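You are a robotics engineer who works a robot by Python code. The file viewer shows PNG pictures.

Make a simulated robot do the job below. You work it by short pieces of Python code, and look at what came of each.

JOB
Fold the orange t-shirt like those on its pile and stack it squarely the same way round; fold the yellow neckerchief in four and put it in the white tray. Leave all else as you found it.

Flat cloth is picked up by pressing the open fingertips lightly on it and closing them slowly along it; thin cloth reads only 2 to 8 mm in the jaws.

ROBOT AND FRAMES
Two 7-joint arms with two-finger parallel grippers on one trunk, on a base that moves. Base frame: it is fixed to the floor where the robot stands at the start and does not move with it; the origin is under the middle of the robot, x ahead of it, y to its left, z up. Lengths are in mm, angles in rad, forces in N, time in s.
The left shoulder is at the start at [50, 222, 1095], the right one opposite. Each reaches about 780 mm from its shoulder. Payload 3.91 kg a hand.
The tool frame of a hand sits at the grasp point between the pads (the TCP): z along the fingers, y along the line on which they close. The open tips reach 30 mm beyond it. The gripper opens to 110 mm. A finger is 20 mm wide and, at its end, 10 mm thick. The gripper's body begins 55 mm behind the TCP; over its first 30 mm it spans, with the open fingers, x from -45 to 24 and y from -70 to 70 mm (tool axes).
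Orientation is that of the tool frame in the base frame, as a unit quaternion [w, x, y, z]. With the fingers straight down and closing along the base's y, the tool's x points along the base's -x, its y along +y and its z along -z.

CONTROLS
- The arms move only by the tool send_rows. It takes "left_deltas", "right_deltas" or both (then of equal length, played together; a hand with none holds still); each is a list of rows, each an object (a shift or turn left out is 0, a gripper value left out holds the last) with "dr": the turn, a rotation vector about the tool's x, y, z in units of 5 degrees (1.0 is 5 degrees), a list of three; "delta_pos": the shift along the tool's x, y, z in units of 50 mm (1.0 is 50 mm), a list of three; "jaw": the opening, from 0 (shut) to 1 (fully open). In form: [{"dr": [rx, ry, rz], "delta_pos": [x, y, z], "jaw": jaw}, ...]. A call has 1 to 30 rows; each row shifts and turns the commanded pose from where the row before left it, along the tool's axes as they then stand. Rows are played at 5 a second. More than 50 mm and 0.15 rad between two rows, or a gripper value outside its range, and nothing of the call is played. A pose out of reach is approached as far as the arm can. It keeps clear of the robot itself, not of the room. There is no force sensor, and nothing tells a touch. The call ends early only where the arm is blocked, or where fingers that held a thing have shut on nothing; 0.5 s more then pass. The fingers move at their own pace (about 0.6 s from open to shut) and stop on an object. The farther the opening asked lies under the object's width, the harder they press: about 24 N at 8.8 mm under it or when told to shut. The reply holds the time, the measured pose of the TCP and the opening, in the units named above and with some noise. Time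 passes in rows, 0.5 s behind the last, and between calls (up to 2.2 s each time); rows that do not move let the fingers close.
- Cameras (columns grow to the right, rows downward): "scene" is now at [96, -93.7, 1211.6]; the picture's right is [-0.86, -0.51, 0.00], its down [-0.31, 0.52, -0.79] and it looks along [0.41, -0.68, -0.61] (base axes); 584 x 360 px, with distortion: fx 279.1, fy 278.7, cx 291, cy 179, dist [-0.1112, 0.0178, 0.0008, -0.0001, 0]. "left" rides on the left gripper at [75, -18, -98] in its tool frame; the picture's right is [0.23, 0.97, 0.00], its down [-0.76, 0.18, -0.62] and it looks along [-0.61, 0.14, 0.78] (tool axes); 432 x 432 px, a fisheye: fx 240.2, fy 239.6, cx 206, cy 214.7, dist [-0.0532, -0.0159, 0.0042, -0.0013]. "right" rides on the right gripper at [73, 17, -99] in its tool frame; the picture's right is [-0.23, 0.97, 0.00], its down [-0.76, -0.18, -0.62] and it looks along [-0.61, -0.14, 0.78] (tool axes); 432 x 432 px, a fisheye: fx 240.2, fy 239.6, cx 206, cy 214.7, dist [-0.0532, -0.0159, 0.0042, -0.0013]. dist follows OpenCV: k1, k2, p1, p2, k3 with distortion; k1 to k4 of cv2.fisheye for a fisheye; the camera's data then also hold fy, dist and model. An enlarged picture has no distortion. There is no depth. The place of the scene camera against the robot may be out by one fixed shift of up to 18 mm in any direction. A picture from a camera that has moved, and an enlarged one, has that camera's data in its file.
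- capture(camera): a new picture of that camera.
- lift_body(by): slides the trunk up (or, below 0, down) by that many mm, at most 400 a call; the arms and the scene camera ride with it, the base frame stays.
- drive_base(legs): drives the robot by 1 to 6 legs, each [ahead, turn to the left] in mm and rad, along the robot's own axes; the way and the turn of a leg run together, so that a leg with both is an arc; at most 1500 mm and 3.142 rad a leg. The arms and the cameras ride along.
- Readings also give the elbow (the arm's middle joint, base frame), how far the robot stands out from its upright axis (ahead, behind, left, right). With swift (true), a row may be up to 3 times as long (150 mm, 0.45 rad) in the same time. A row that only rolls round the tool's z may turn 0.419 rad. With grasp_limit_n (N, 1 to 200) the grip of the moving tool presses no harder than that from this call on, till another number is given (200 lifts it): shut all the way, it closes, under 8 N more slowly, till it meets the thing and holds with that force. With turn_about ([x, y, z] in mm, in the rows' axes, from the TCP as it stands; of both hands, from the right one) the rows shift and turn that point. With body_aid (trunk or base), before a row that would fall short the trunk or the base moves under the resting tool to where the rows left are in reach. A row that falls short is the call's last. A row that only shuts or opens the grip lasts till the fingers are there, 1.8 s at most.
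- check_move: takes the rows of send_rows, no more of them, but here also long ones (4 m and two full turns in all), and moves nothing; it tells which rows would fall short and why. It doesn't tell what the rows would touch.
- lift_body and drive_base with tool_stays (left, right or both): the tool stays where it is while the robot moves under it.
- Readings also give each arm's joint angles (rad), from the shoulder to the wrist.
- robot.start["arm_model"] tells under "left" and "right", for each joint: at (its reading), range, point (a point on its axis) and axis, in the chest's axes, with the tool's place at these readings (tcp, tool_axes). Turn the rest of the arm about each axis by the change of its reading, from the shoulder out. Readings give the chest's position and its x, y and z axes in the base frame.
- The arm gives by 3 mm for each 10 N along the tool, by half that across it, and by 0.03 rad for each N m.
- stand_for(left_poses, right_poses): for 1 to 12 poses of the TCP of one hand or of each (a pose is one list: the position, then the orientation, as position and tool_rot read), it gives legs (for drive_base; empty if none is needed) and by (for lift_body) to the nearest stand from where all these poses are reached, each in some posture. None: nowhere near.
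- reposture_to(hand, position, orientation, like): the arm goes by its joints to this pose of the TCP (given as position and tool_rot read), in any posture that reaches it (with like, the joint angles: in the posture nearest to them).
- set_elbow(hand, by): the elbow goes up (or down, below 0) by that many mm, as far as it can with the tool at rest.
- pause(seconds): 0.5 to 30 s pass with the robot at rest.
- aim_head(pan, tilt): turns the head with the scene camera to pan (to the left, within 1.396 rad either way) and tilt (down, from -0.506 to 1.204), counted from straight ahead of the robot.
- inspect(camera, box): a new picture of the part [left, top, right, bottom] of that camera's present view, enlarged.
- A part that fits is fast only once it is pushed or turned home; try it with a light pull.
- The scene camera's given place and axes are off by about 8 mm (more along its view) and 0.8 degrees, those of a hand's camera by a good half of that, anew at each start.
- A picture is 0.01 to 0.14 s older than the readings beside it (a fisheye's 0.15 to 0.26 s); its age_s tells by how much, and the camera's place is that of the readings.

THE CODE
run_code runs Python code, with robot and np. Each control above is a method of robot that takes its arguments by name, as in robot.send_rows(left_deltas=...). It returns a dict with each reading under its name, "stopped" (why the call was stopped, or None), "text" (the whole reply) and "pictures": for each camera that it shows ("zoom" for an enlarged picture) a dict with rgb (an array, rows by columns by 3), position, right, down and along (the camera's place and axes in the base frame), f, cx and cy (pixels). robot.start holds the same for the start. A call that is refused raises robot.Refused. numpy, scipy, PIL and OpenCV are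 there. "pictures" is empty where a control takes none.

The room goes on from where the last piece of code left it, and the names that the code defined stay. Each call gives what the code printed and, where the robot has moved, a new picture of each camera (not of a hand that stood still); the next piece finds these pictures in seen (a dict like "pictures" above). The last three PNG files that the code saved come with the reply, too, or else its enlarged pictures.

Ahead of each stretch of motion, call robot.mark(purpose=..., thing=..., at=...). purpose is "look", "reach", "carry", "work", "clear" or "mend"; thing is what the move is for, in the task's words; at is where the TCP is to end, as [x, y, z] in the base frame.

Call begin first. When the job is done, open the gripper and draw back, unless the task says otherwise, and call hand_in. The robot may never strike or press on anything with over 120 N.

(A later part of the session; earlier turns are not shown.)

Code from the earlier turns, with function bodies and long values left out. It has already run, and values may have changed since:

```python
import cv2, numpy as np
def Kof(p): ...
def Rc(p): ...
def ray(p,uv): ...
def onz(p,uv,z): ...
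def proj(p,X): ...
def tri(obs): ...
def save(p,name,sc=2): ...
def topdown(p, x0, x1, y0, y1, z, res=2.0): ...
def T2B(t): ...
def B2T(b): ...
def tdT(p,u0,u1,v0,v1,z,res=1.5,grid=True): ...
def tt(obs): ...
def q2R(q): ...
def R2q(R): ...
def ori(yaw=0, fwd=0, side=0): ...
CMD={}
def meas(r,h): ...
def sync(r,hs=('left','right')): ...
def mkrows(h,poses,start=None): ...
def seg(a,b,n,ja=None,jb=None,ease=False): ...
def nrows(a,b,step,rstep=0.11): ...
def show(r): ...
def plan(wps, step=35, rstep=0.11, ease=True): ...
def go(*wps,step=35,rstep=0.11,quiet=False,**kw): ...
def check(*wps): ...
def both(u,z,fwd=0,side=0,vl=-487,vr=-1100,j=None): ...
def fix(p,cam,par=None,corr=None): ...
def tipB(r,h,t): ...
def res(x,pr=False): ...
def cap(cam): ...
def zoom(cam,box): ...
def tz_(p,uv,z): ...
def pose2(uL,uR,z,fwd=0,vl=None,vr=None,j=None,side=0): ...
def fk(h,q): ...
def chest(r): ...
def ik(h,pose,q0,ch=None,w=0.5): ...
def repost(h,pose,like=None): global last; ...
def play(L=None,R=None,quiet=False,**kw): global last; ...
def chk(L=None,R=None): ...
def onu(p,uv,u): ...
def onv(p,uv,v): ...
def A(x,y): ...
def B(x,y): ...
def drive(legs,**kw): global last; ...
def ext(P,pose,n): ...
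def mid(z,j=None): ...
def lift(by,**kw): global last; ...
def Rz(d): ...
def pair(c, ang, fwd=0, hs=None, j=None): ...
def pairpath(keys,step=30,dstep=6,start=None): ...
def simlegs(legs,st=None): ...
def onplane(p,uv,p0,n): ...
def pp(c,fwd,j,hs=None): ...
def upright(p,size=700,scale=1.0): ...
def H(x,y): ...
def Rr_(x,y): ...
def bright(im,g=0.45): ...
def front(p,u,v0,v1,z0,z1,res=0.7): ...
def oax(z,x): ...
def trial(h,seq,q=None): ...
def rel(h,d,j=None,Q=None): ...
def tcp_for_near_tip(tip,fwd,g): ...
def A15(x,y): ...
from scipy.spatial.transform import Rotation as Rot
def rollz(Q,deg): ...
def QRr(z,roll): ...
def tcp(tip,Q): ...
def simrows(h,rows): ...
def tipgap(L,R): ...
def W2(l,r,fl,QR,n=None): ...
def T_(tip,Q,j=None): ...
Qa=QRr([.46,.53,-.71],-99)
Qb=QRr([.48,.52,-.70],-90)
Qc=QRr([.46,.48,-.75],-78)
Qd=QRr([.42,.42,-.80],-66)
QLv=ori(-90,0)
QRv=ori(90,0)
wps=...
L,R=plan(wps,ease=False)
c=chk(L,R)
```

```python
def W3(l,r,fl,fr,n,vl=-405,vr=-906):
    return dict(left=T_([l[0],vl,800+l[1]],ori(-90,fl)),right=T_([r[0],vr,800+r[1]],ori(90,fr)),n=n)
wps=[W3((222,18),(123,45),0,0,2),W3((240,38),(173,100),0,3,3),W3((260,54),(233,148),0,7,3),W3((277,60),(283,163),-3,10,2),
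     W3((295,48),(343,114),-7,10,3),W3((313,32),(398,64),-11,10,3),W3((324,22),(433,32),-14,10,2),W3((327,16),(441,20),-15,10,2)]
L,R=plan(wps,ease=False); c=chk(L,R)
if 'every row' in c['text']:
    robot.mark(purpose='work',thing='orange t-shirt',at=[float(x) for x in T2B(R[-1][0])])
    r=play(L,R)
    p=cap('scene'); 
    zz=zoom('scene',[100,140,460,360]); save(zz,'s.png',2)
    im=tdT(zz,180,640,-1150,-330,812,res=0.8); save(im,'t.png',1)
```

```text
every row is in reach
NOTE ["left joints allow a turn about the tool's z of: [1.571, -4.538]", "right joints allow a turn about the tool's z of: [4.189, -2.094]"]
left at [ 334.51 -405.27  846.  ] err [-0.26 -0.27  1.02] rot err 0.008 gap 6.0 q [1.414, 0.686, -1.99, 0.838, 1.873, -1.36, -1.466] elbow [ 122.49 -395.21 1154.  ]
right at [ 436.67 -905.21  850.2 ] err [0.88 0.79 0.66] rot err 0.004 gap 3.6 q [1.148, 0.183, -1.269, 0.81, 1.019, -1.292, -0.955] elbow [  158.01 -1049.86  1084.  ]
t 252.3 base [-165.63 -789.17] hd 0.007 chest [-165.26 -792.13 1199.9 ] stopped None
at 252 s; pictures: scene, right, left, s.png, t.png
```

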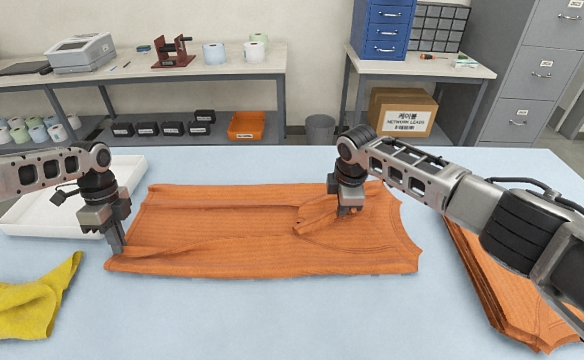

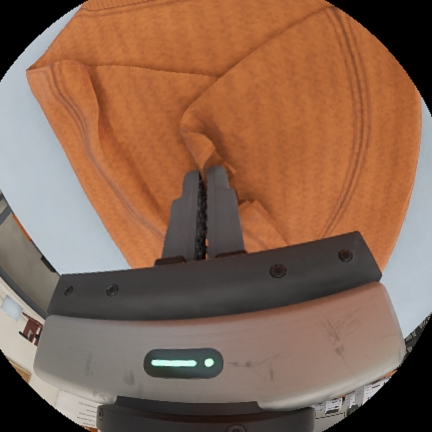

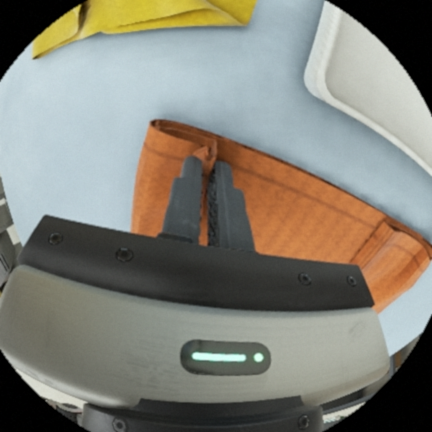

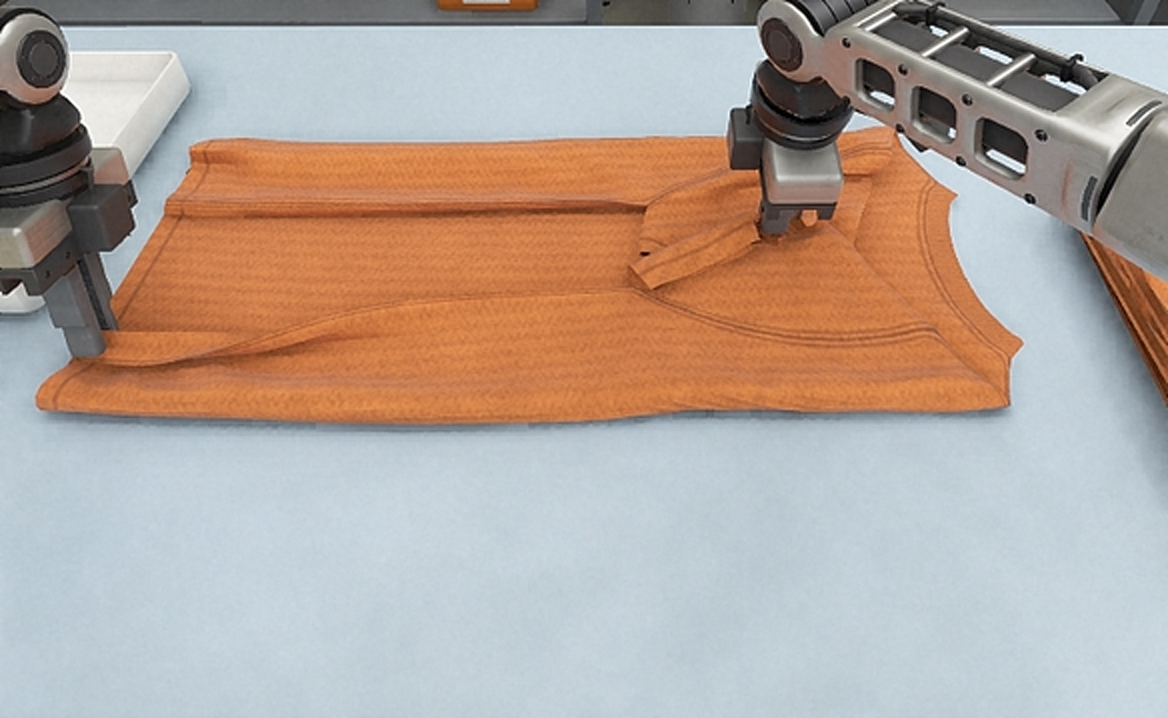

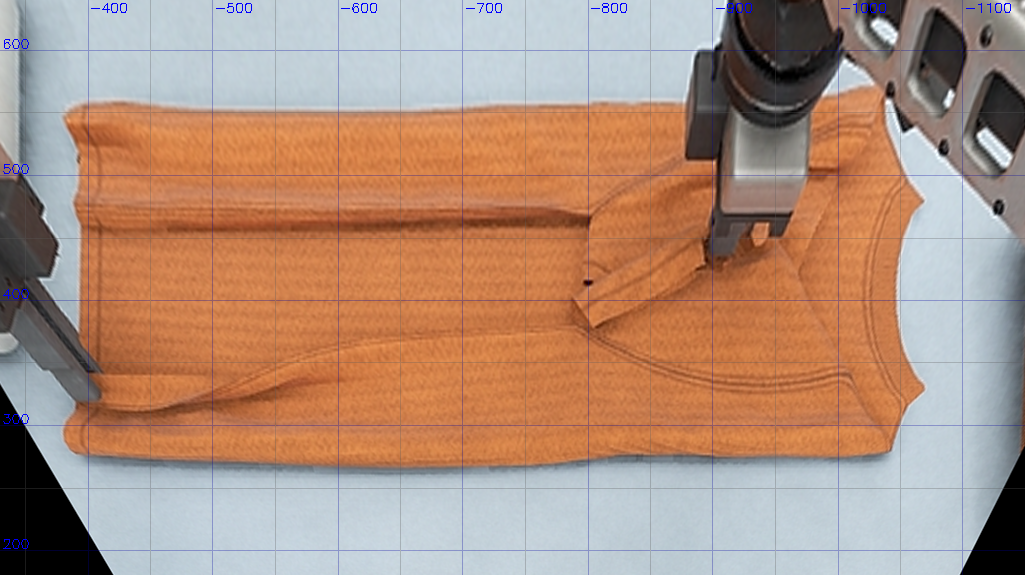

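```python
wps=[dict(left=T_([331,-405,814],ori(-90,-15),0.2),right=T_([446,-906,818],ori(90,10),0.2),n=2),
     dict(left=T_([362,-405,822],ori(-90,-10),0.25),right=T_([480,-906,826],ori(90,18),0.25),n=2),
     dict(left=T_([385,-420,850],ori(-90,-4),0.45),right=T_([492,-906,858],ori(90,20),0.45),n=2),
     dict(left=([368,-533,880],ori(-90,0),0.92),right=([414,-913,885],ori(90,0),0.92),n=4)]
L,R=plan(wps,ease=False); c=chk(L,R)
if 'every row' in c['text']:
    robot.mark(purpose='clear',thing='orange t-shirt',at=[float(x) for x in T2B(R[-1][0])])
    r=play(L,R)
    p=cap('scene'); 
    zz=zoom('scene',[100,140,460,360]); save(zz,'s.png',2)
    im=tdT(zz,180,640,-1150,-330,812,res=0.8); save(im,'t.png',1)
```

```text
every row is in reach
NOTE ["left joints allow a turn about the tool's z of: [1.92, -4.014]", "right joints allow a turn about the tool's z of: [4.189, -1.92]"]
left at [ 368.48 -532.9   881.  ] err [0.48 0.1  1.  ] rot err 0.003 gap 100.9 q [1.571, 0.628, -2.035, 1.23, 1.735, -1.133, -1.002] elbow [ 136.33 -409.22 1190.  ]
right at [ 415.2  -912.03  886.4 ] err [1.2  0.97 1.4 ] rot err 0.006 gap 101.4 q [1.199, 0.195, -1.206, 0.826, 1.11, -1.52, -0.997] elbow [  163.51 -1053.13  1098.  ]
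t 254.9 base [-165.63 -789.17] hd 0.007 chest [-165.11 -791.97 1198.8 ] stopped None
at 255 s; pictures: scene, right, left, s.png, t.png
```

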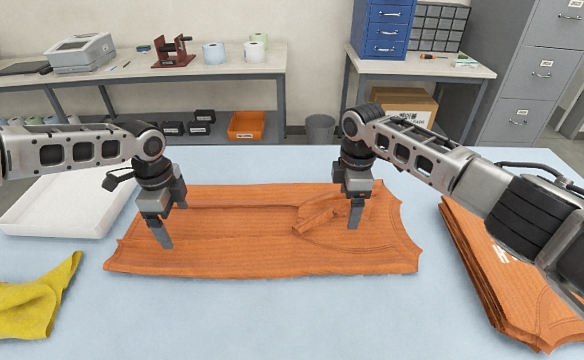

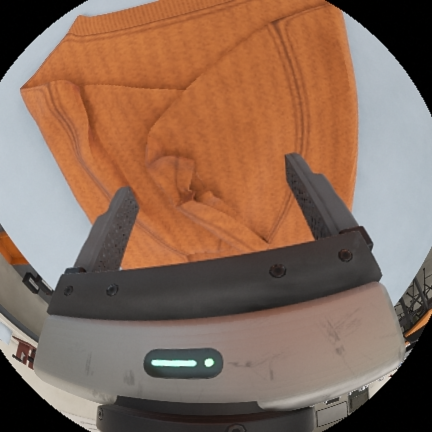

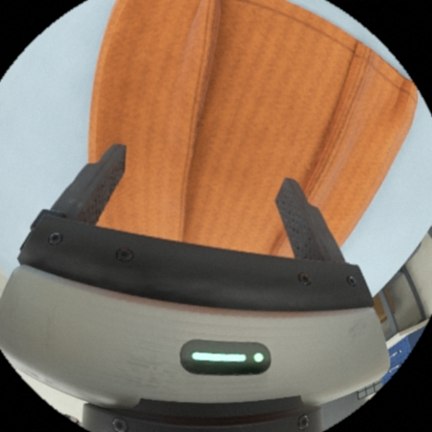

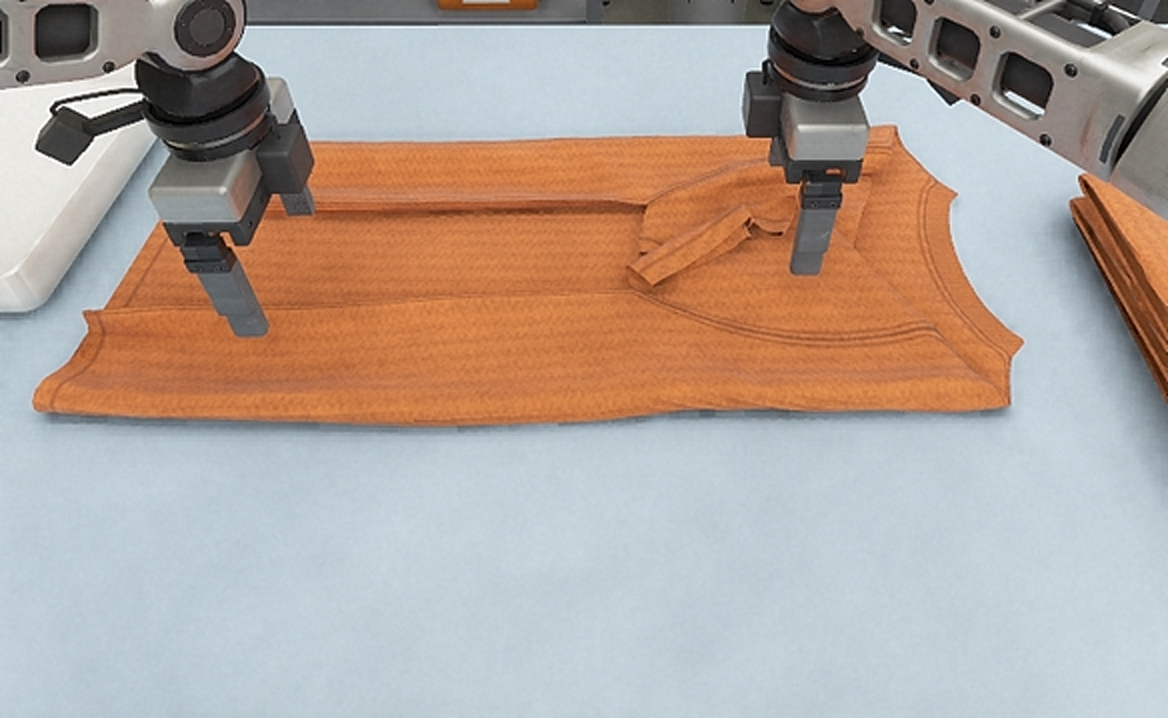

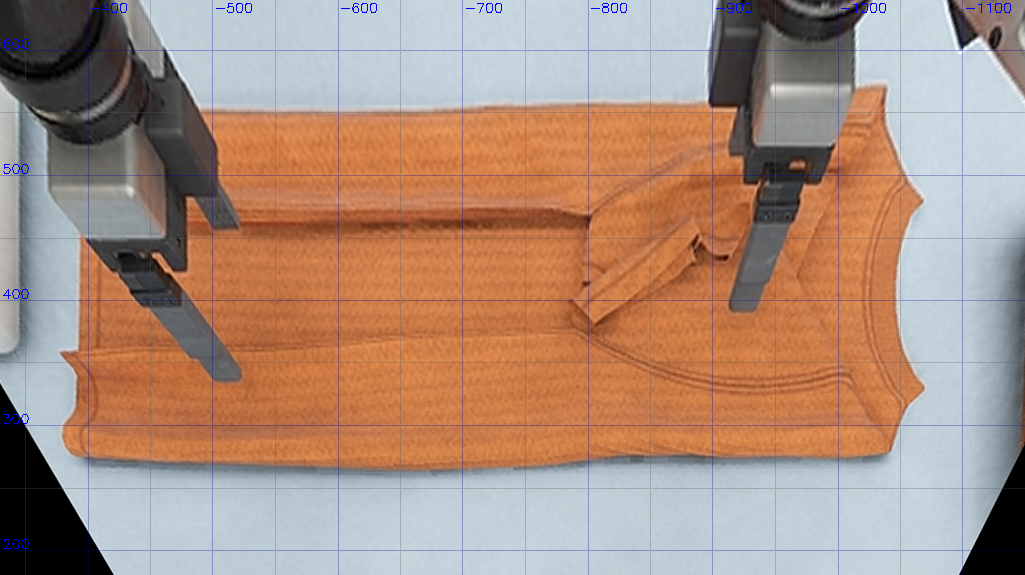

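```python
z=zoom('right',[110,110,300,280]); save(z,'z1.png',2)
z=zoom('scene',[280,190,370,250]); save(z,'z2.png',2)
def RZ(d): return Rot.from_euler('z',d,degrees=True).as_matrix()
C0=np.array([414,-733.]); C1=np.array([311,-790.])
def rotpose(th,zl=831.0,zr=831.5,j=0.92):
    s=np.sin(np.radians(th)); t=th/90
    c=np.array([C0[0]+(C1[0]-C0[0])*s, C0[1]+(C1[1]-C0[1])*t**1.5])
    Rm=RZ(th)
    f=np.radians(35*np.clip((th-15)/75,0,1)**1.0)
    Q0=oax([0,-np.sin(f),-np.cos(f)],[0,-np.cos(f),np.sin(f)])
    pl_=np.r_[c,0]+Rm@np.array([-46,200,0]); pl_[2]=zl
    pr_=np.r_[c,0]+Rm@np.array([0,-180+30*np.sin(f),0]); pr_[2]=zr
    return dict(left=(pl_,Rm@ori(-90,0),j),right=(pr_,Rm@Q0,j))
wps=[dict(rotpose(0,845,845),n=2),dict(rotpose(0),n=2)]
for th in [1.5,4,8,12,16,20,25,30,35,40,45,50,55,60,65,70,75,80,84,87,89,90]:
    wps.append(dict(rotpose(th),n=1))
L,R=plan(wps,ease=False); print(len(L)); c=chk(L,R)
print(np.round([x[0] for x in R[::3]])); print(np.round([x[0] for x in L[::3]]))
```

```text
26
right hand would fall short: row 10, 11, 12, 13, 14 (row 10: joint 4 at its end (1 is at the shoulder); short by 7.0 mm and 0.07 rad; another posture of the arm reaches the last pose; with body_aid the robot looks for a place from which the rows are in reach)
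[[ 414. -913.  865.]
 [ 414. -913.  832.]
 [ 425. -913.  832.]
 [ 440. -907.  832.]
 [ 455. -890.  832.]
 [ 467. -867.  832.]
 [ 473. -839.  832.]
 [ 475. -809.  832.]
 [ 474. -792.  832.]]
[[ 368. -533.  862.]
 [ 368. -533.  831.]
 [ 326. -543.  831.]
 [ 267. -567.  831.]
 [ 203. -609.  831.]
 [ 152. -663.  831.]
 [ 120. -725.  831.]
 [ 108. -791.  831.]
 [ 110. -832.  831.]]
at 255 s; pictures: scene, z1.png, z2.png
```

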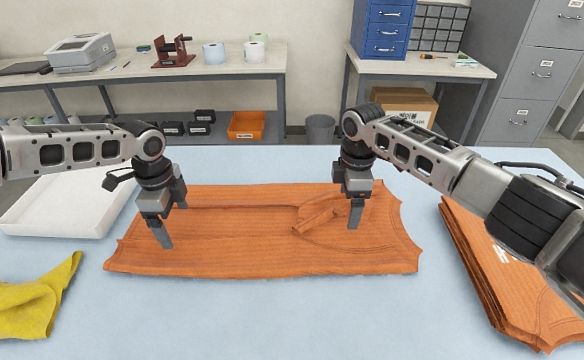

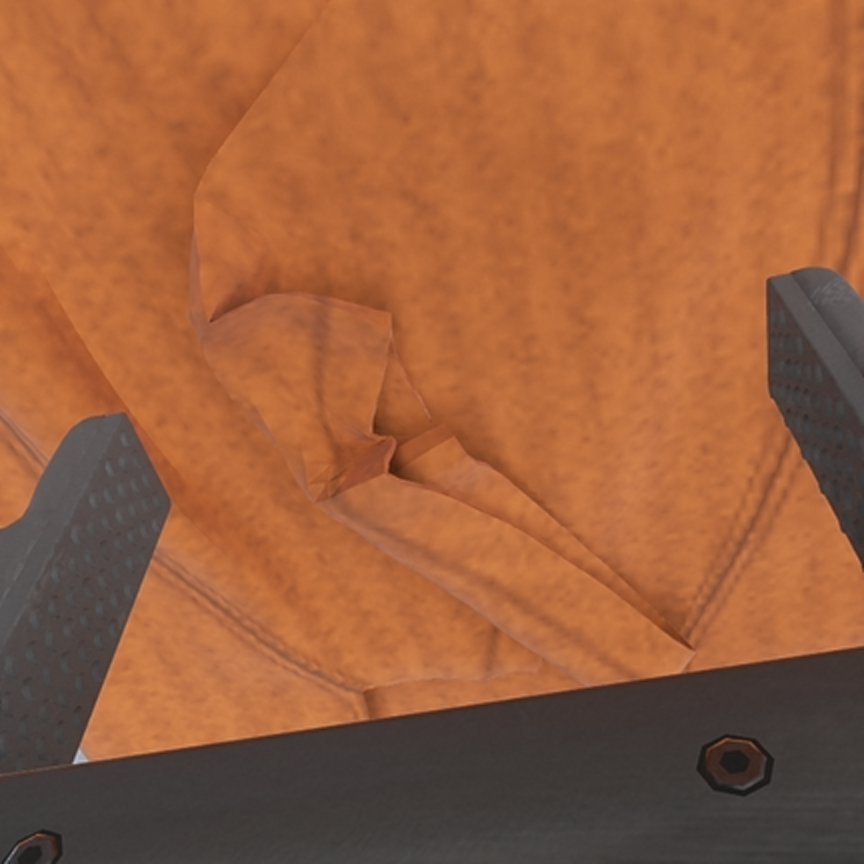

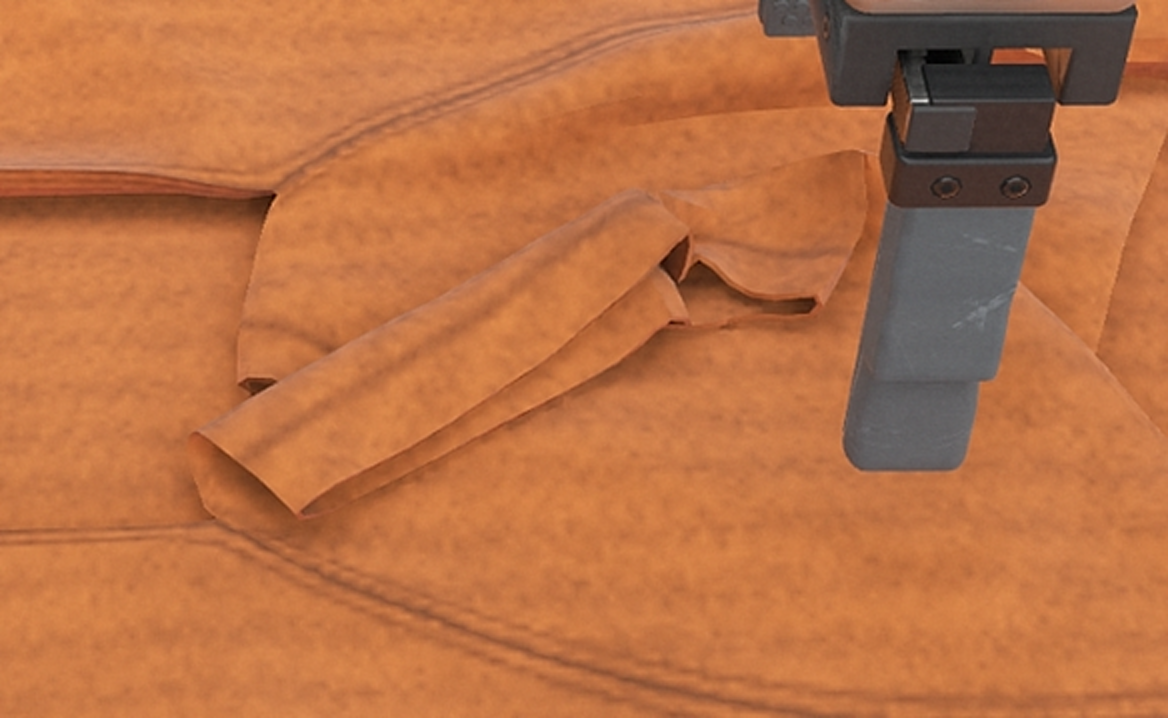

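```python
def rotpose(th,zl=831.0,zr=831.5,j=0.92):
    s=np.sin(np.radians(th)); t=th/90
    x=np.clip((th-12)/78,0,1)
    ur=414+77*x**1.35
    c=np.array([ur-180*s, C0[1]+(C1[1]-C0[1])*t**1.3])
    Rm=RZ(th)
    f=np.radians(35*np.clip((th-20)/70,0,1))
    Q0=oax([0,-np.sin(f),-np.cos(f)],[0,-np.cos(f),np.sin(f)])
    pl_=np.r_[c,0]+Rm@np.array([-46,200,0]); pl_[2]=zl
    pr_=np.r_[c,0]+Rm@np.array([0,-180+30*np.sin(f),0]); pr_[2]=zr
    return dict(left=(pl_,Rm@ori(-90,0),j),right=(pr_,Rm@Q0,j))
wps=[dict(rotpose(0,845,845),n=2),dict(rotpose(0),n=2)]
for th in [1.5,4,8,12,16,20,25,30,35,40,45,50,55,60,65,70,75,80,84,87,89,90]:
    wps.append(dict(rotpose(th),n=1))
L,R=plan(wps,ease=False); print(len(L)); c=chk(L,R)
print(np.round([x[0] for x in R[::3]])); print(np.round([x[0] for x in L[::3]]))
```

```text
26
every row is in reach
[[ 414. -913.  865.]
 [ 414. -913.  832.]
 [ 414. -914.  832.]
 [ 418. -910.  832.]
 [ 427. -894.  832.]
 [ 437. -870.  832.]
 [ 449. -842.  832.]
 [ 463. -811.  832.]
 [ 473. -792.  832.]]
[[ 368. -533.  862.]
 [ 368. -533.  831.]
 [ 316. -544.  831.]
 [ 244. -569.  831.]
 [ 173. -612.  831.]
 [ 123. -666.  831.]
 [  96. -728.  831.]
 [  96. -792.  831.]
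 [ 109. -832.  831.]]
at 255 s; pictures: scene
```

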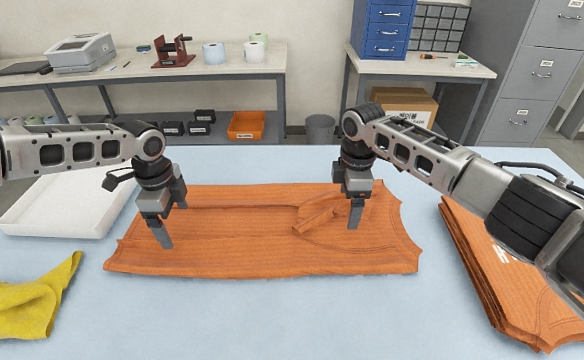

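```python
robot.mark(purpose='work',thing='orange t-shirt',at=[float(x) for x in T2B(R[-1][0])])
r=play(L[:12],R[:12])
p=cap('scene'); save(p,'s.png',2)
```

```text
NOTE ["left joints allow a turn about the tool's z of: [3.316, -2.793]", "right joints allow a turn about the tool's z of: [4.712, -1.396]"]
left at [ 196.69 -597.12  833.8 ] err [ 1.89 -0.66  2.8 ] rot err 0.007 gap 100.7 q [1.501, 0.796, -2.122, 1.955, 1.276, -1.038, 0.206] elbow [ 104.05 -369.03 1174.  ]
right at [ 424.84 -899.63  834.6 ] err [1.51 0.66 3.1 ] rot err 0.007 gap 101.4 q [1.173, 0.031, -1.283, 0.543, 1.051, -1.363, -1.573] elbow [  162.23 -1004.44  1090.  ]
t 257.6 base [-165.63 -789.17] hd 0.007 chest [-165.97 -791.97 1200.  ] stopped None
at 258 s; pictures: scene, right, left, s.png
```

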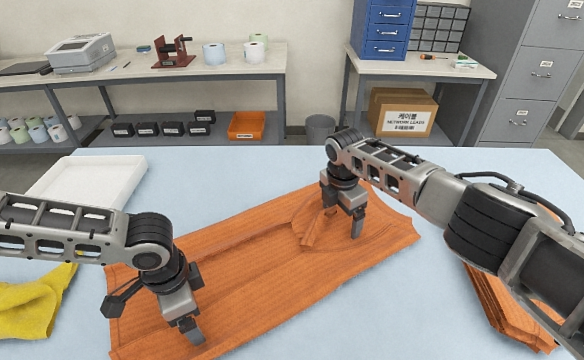

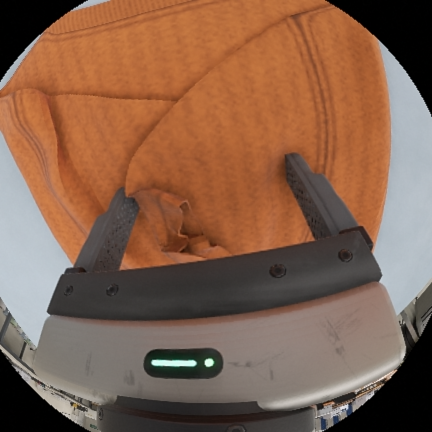

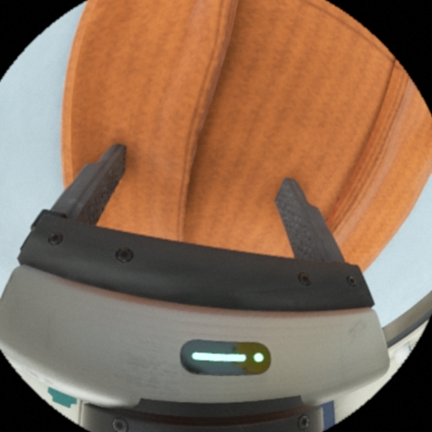

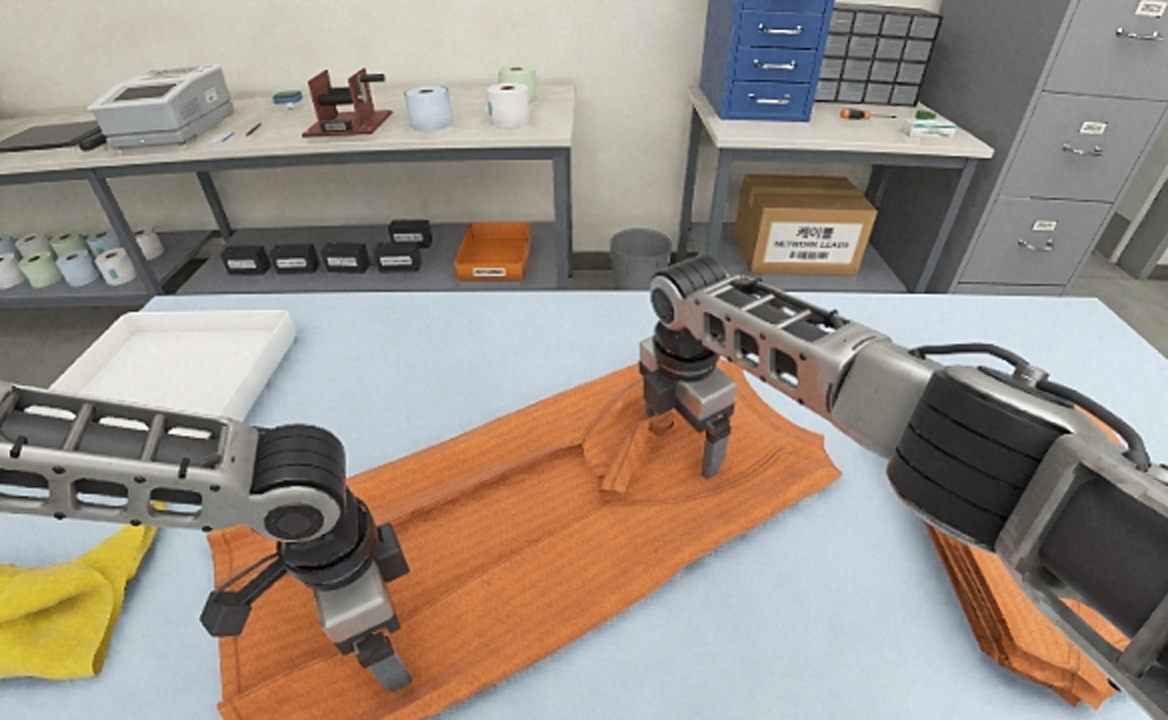

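```python
def rotpose2(th,zl=831.0,zr=831.5,j=0.92):
    s=np.sin(np.radians(th)); t=th/90
    ur=np.interp(th,[30,45,60,75,90],[424.6,442,465,482,491])
    c=np.array([ur-180*s, C0[1]+(C1[1]-C0[1])*t**1.3])
    Rm=RZ(th)
    f=np.radians(np.interp(th,[30,45,60,75,90],[5,16,28,34,35]))
    Q0=oax([0,-np.sin(f),-np.cos(f)],[0,-np.cos(f),np.sin(f)])
    pl_=np.r_[c,0]+Rm@np.array([-46,200,0]); pl_[2]=zl
    pr_=np.r_[c,0]+Rm@np.array([0,-180+30*np.sin(f),0]); pr_[2]=zr
    return dict(left=(pl_,Rm@ori(-90,0),j),right=(pr_,Rm@Q0,j))
ths=[32,35,40,45,50,55,60,65,70,75,80,84,87,89,90]
L,R=plan([dict(rotpose2(th),n=1) for th in ths],ease=False); c=chk(L,R)
if 'every row' not in c['text']:
    L,R=plan([dict(rotpose(th),n=1) for th in ths],ease=False); c=chk(L,R)
if 'every row' in c['text']:
    r=play(L,R)
    p=cap('scene'); save(p,'s.png',2)
    pr=cap('right'); pl=cap('left')
    im=tdT(pl,-120,200,-1000,-580,805,res=0.6); save(im,'tl.png',1)
    im=tdT(pr,400,720,-1000,-580,808,res=0.6); save(im,'tr.png',1)
```

```text
every row is in reach
NOTE ["left joints allow a turn about the tool's z of: [4.887, -1.92]", "right joints allow a turn about the tool's z of: [5.411, -0.873]"]
left at [ 112.03 -837.19  833.6 ] err [ 1.03 -1.19  2.6 ] rot err 0.010 gap 100.7 q [1.178, 0.11, -1.82, 1.819, 1.112, -1.393, 1.798] elbow [ 158.54 -555.83 1080.  ]
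right at [ 475.47 -789.12  834.3 ] err [1.68 0.88 2.8 ] rot err 0.004 gap 101.4 q [1.175, -0.11, -1.614, 0.599, 0.785, -0.859, -2.098] elbow [ 155.47 -961.03 1084.  ]
t 261.7 base [-165.63 -789.17] hd 0.007 chest [-165.65 -791.96 1198.8 ] stopped None
at 262 s; pictures: scene, right, left, s.png, tl.png, tr.png
```

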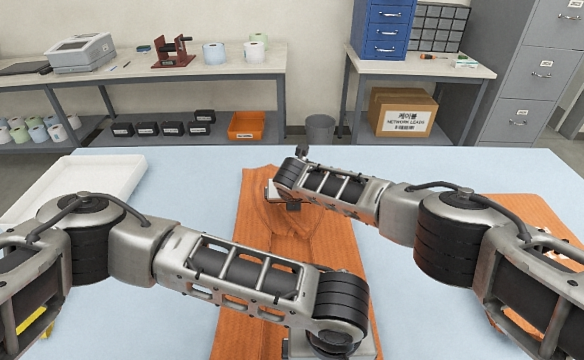

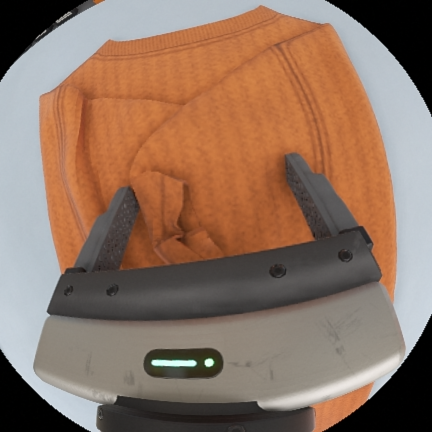

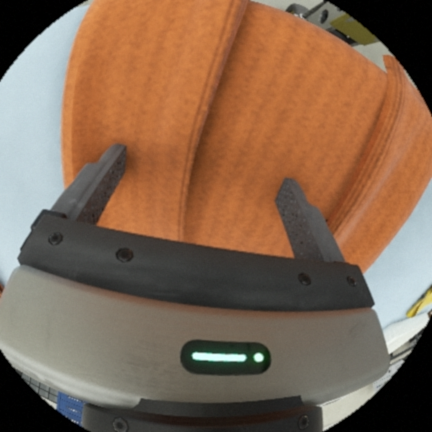

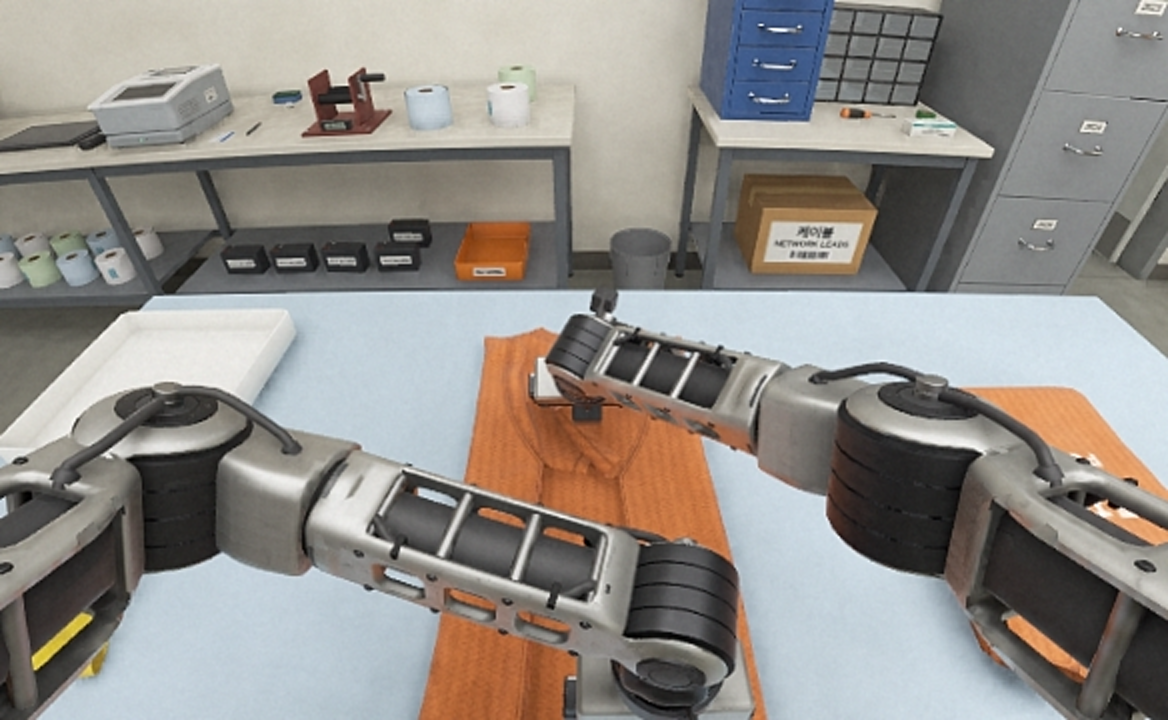

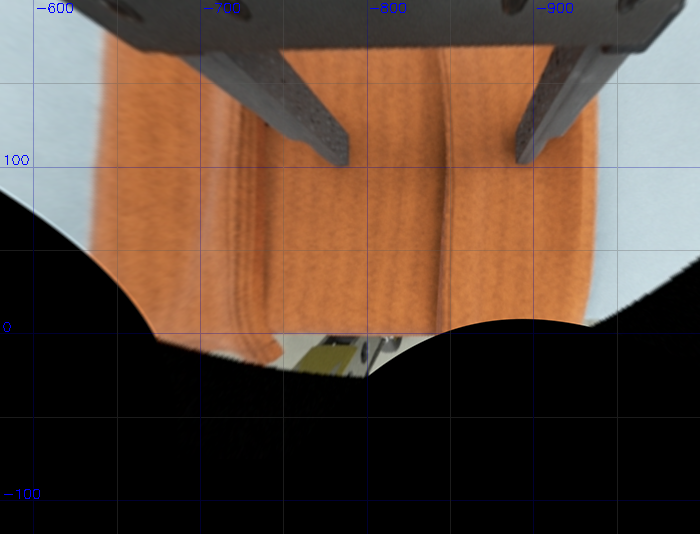

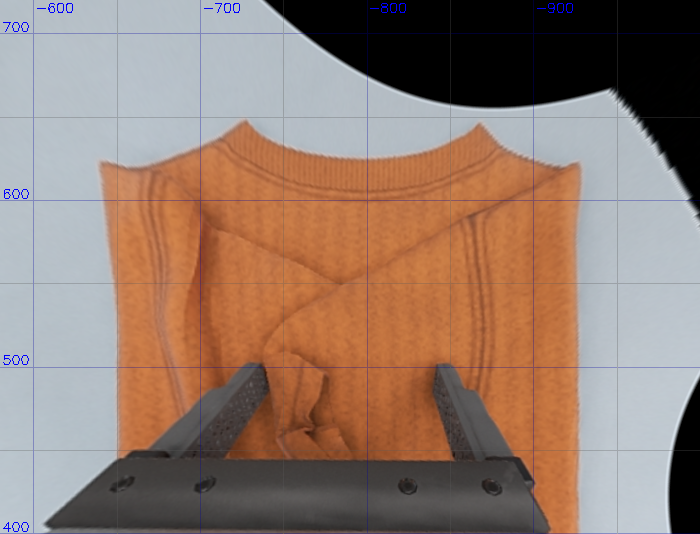

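```python
pL,QLc=CMD['left']; pR,QRc=CMD['right']
wps=[dict(left=(pL+[0,0,28],QLc,0.92),right=(pR+[-8,0,28],QRc,0.92),n=2),
     dict(left=([205,-680,950],ori(-90,40),0.6),right=([205,-900,950],ori(90,40),0.6))]
L,R=plan(wps,step=40,rstep=0.14); print(len(L)); c=chk(L,R)
print(np.round([np.linalg.norm(a[0]-b[0]) for a,b in zip(L,R)]))
for zc in (1200,1120):
  for ub in (-450,):
    trial('left',[('pre',(ub,-790,zc),[-80,-680,950],ori(-90,40)),('g',(ub,-790,zc),[-35,-675,790],ori(-90,72)),('up',(ub,-790,zc),[-60,-675,1100],ori(-90,45))])
    trial('right',[('pre',(ub,-790,zc),[-80,-900,950],ori(90,40)),('g',(ub,-790,zc),[-35,-905,790],ori(90,72)),('up',(ub,-790,zc),[-60,-905,1100],ori(90,45))])
```

```text
15
every row is in reach
[362. 358. 328. 300. 273. 248. 225. 206. 190. 180. 176. 179. 187. 201. 220.]
  left pre [ 1.87  0.42 -2.33  2.4   0.62 -1.33  0.69] err 0 [-130. -460. 1268.]
  left g [ 1.19  0.22 -2.56  1.73 -0.22 -1.66  0.96] err 0 [-135. -514. 1074.]
  left up [ 2.13  0.66 -1.95  2.46  1.05 -1.4   0.31] err 0 [-187. -401. 1325.]
  right pre [ 0.7   0.64 -1.19  2.4   0.23 -1.79 -0.26] err 0 [ -234. -1175.  1013.]
  right g [ 0.46  0.58 -1.54  1.73 -0.83 -1.26  0.29] err 0 [ -284. -1159.   968.]
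  right up [ 1.22  0.61 -1.08  2.46  0.74 -2.   -0.15] err 0 [ -158. -1168.  1121.]
  left pre [ 1.97  0.58 -2.05  2.48  0.9  -1.4   0.45] err 0 [-158. -419. 1211.]
  left g [ 1.38  0.3  -2.51  2.02 -0.16 -1.74  0.87] err 0 [-120. -492. 1051.]
  left up [ 2.25  0.71 -1.74  2.37  1.34 -1.46  0.11] err 0 [-213. -389. 1268.]
  right pre [ 0.93  0.58 -1.09  2.48  0.52 -2.   -0.22] err 0 [ -187. -1161.   973.]
  right g [ 0.63  0.67 -1.61  2.02 -0.66 -1.41  0.16] err 0 [ -256. -1182.   921.]
  right up [ 1.56  0.61 -1.05  2.37  1.09 -2.   -0.09] err 0 [ -146. -1168.  1126.]
at 262 s; pictures: scene
```

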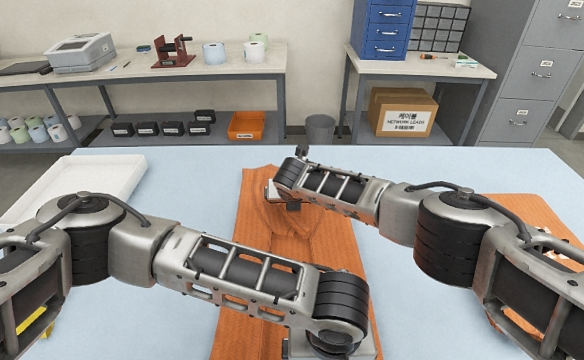

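```python
wps=[dict(left=(pL+[0,0,28],QLc,0.92),right=(pR+[-8,0,28],QRc,0.92),n=2),
     dict(left=([250,-665,940],ori(-90,45),0.6),right=([250,-915,940],ori(90,45),0.6))]
L,R=plan(wps,step=40,rstep=0.14); print(len(L)); c=chk(L,R)
print(np.round([np.linalg.norm(a[0]-b[0]) for a,b in zip(L,R)]))
if 'every row' in c['text']:
    robot.mark(purpose='clear',thing='orange t-shirt',at=[float(x) for x in T2B(R[-1][0])])
    r=play(L,R)
    robot.mark(purpose='reach',thing='orange t-shirt',at=[float(x) for x in T2B(np.array([-85,-915,940.]))])
    r=drive([[-335,-0.004]])
    p=cap('scene'); save(p,'s.png',2)
    z=zoom('scene',[200,200,420,330]); save(z,'z1.png',2)
```

```text
15
every row is in reach
[362. 358. 328. 300. 274. 250. 229. 211. 199. 193. 193. 199. 212. 229. 250.]
NOTE ["left joints allow a turn about the tool's z of: [3.84, -4.189]", "right joints allow a turn about the tool's z of: [3.142, -3.84]"]
left at [ 250.68 -665.66  939.8 ] err [ 0.68 -0.66 -0.2 ] rot err 0.004 gap 65.9 q [1.744, 0.553, -2.281, 2.285, 0.45, -1.312, 0.532] elbow [ 143.62 -425.71 1232.  ]
right at [ 251.95 -914.77  940.9 ] err [1.95 0.23 0.9 ] rot err 0.003 gap 66.3 q [0.784, 0.716, -1.26, 2.279, 0.199, -1.583, -0.234] elbow [   56.74 -1194.98  1036.  ]
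t 265.5 base [-165.63 -789.17] hd 0.007 chest [-164.98 -792.02 1199.5 ] stopped None
left at [ -85.09 -666.73  939.4 ] err [0. 0. 0.] rot err 0.000 gap 65.9 q [1.744, 0.553, -2.281, 2.283, 0.45, -1.314, 0.534] elbow [-191.46 -427.16 1231.  ]
right at [ -84.36 -915.83  940.6 ] err [0. 0. 0.] rot err 0.000 gap 66.3 q [0.784, 0.716, -1.26, 2.278, 0.199, -1.583, -0.232] elbow [ -280.93 -1195.27  1036.  ]
t 267.8 base [-501.06 -790.85] hd -0.004 chest [-500.89 -791.86 1199.4 ] stopped None
at 268 s; pictures: scene, right, left, s.png, z1.png
```

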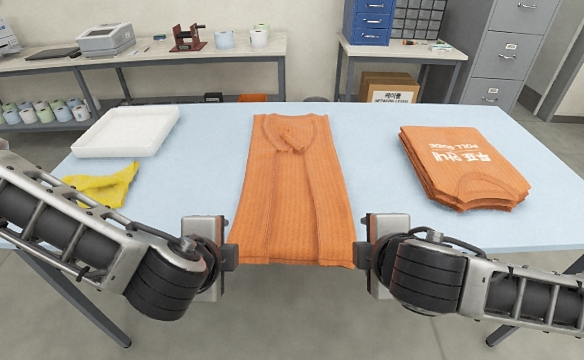

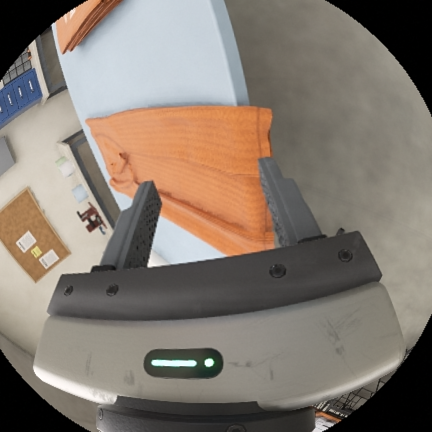

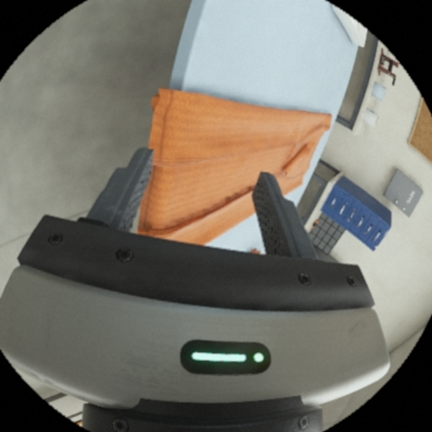

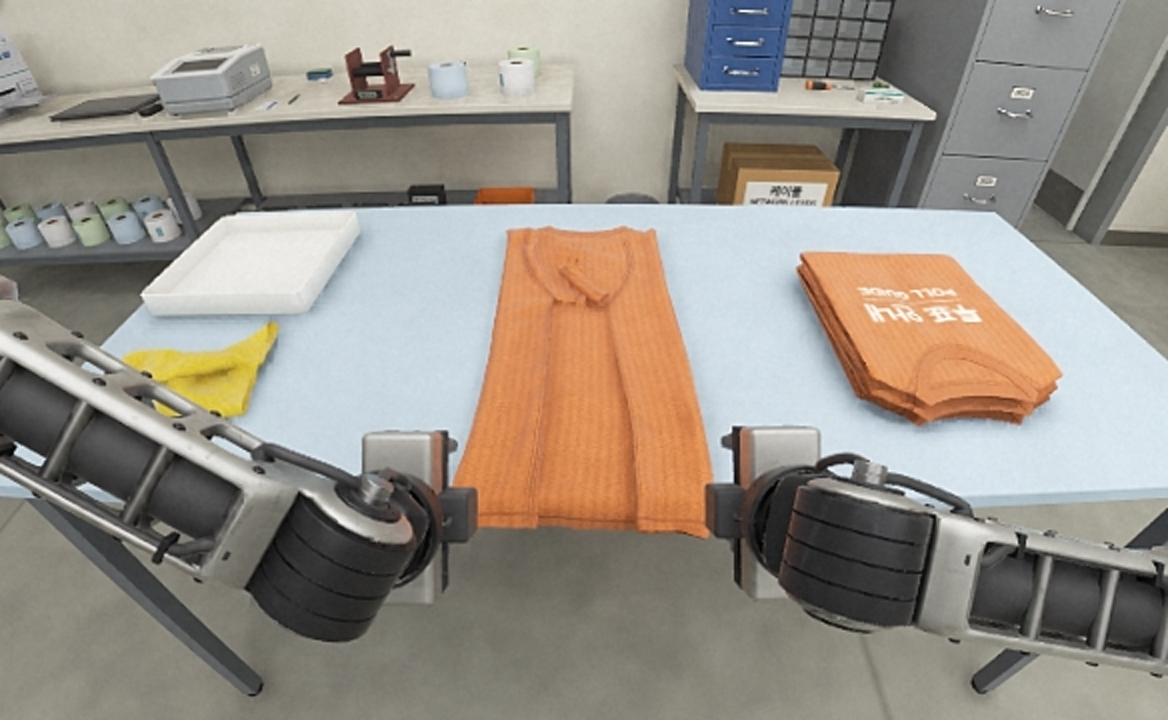

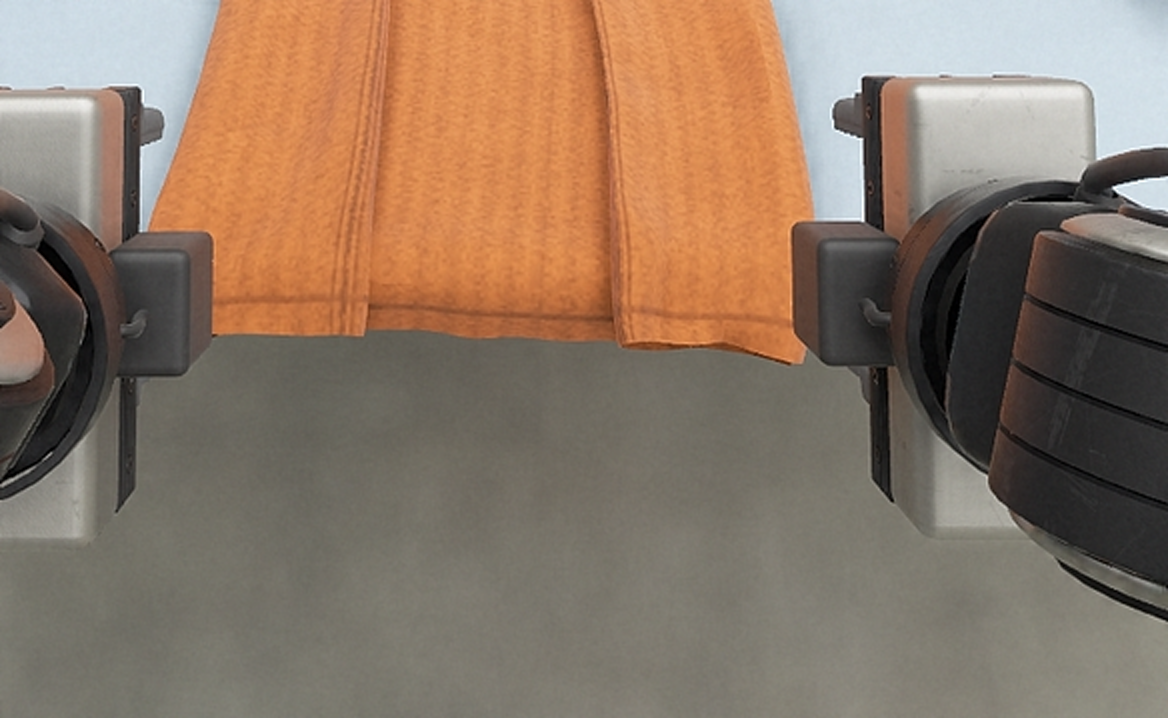

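```python
ZS=z
ZR=zoom('right',[200,85,310,195]); save(ZR,'zr.png',2)
ZL=zoom('left',[120,70,230,180]); save(ZL,'zl.png',2)
pr=cap('right'); pl=cap('left')
im=tdT(p,-60,700,-1000,-580,808,res=0.9); save(im,'t.png',1)
```

```text
at 268 s; pictures: zr.png, zl.png, t.png
```

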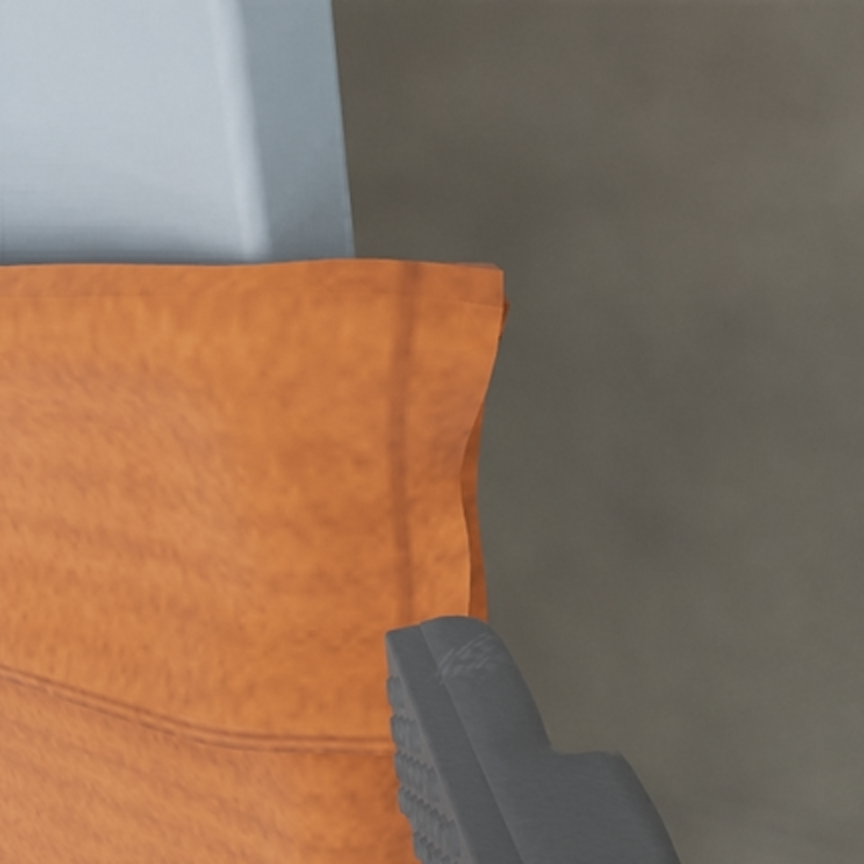

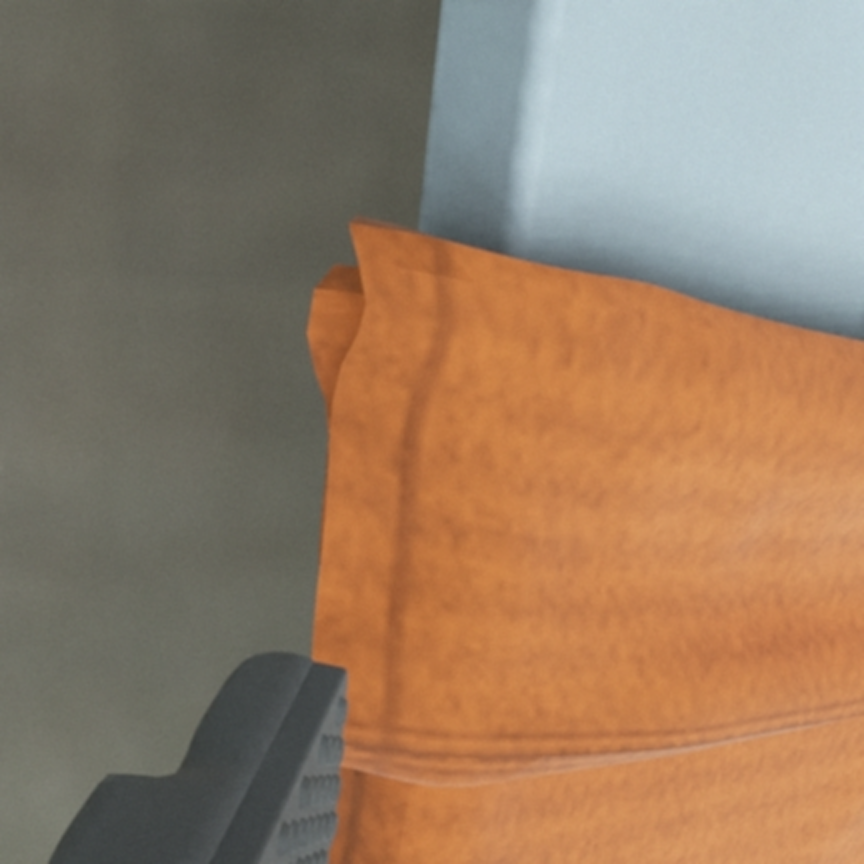

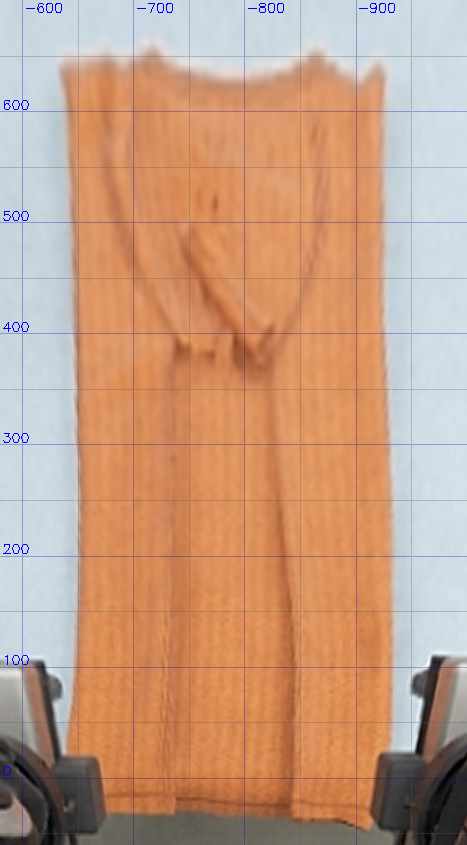

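```python
print('R corner',tt([(ZS,(795/2,363/2)),(ZR,(506/2,305/2))]))
print('R corner both hands',tt([(pl,(136,238)),(ZR,(506/2,305/2))]))
print('L flap corner',tt([(ZS,(365/2,336/2)),(ZL,(318/2,762/2))]))
print('L flap stitch',tt([(ZS,(368/2,303/2)),(ZL,(388/2,765/2))]))
for v in (-640,-650):
    print('L upper',onv(ZL,(350/2,223/2),v),'L lower',onv(ZL,(308/2,330/2),v-8))
print('edge R',tz_(ZR,(262/2,200/2),799),'edge L',tz_(ZL,(518/2,200/2),799))
print('R mid', onv(ZR,(480/2,480/2),-885), onv(ZR,(462/2,480/2),-885))
print('L mid', onv(ZL,(325/2,480/2),-685))
```

```text
R corner (array([ -30.36, -916.76,  783.55]), [0.8, 0.8])
R corner both hands (array([  -1.28, -903.11,  746.97]), [4.1, 4.1])
L flap corner (array([ -14.91, -735.59,  785.77]), [3.4, 3.4])
L flap stitch (array([  -1.82, -736.16,  791.  ]), [3.7, 3.7])
L upper [[ -13.18 -640.    785.86]] L lower [[ -40.17 -648.    815.62]]
L upper [[  23.65 -650.    734.54]] L lower [[ -14.68 -658.    778.53]]
edge R [[   4.26 -937.84  799.  ]] edge L [[   9.47 -631.72  799.  ]]
R mid [[ -19.7  -885.    778.83]] [[ -16.45 -885.    779.52]]
L mid [[  -5.53 -685.    773.67]]
at 268 s; pictures: none, as the robot has not moved
```

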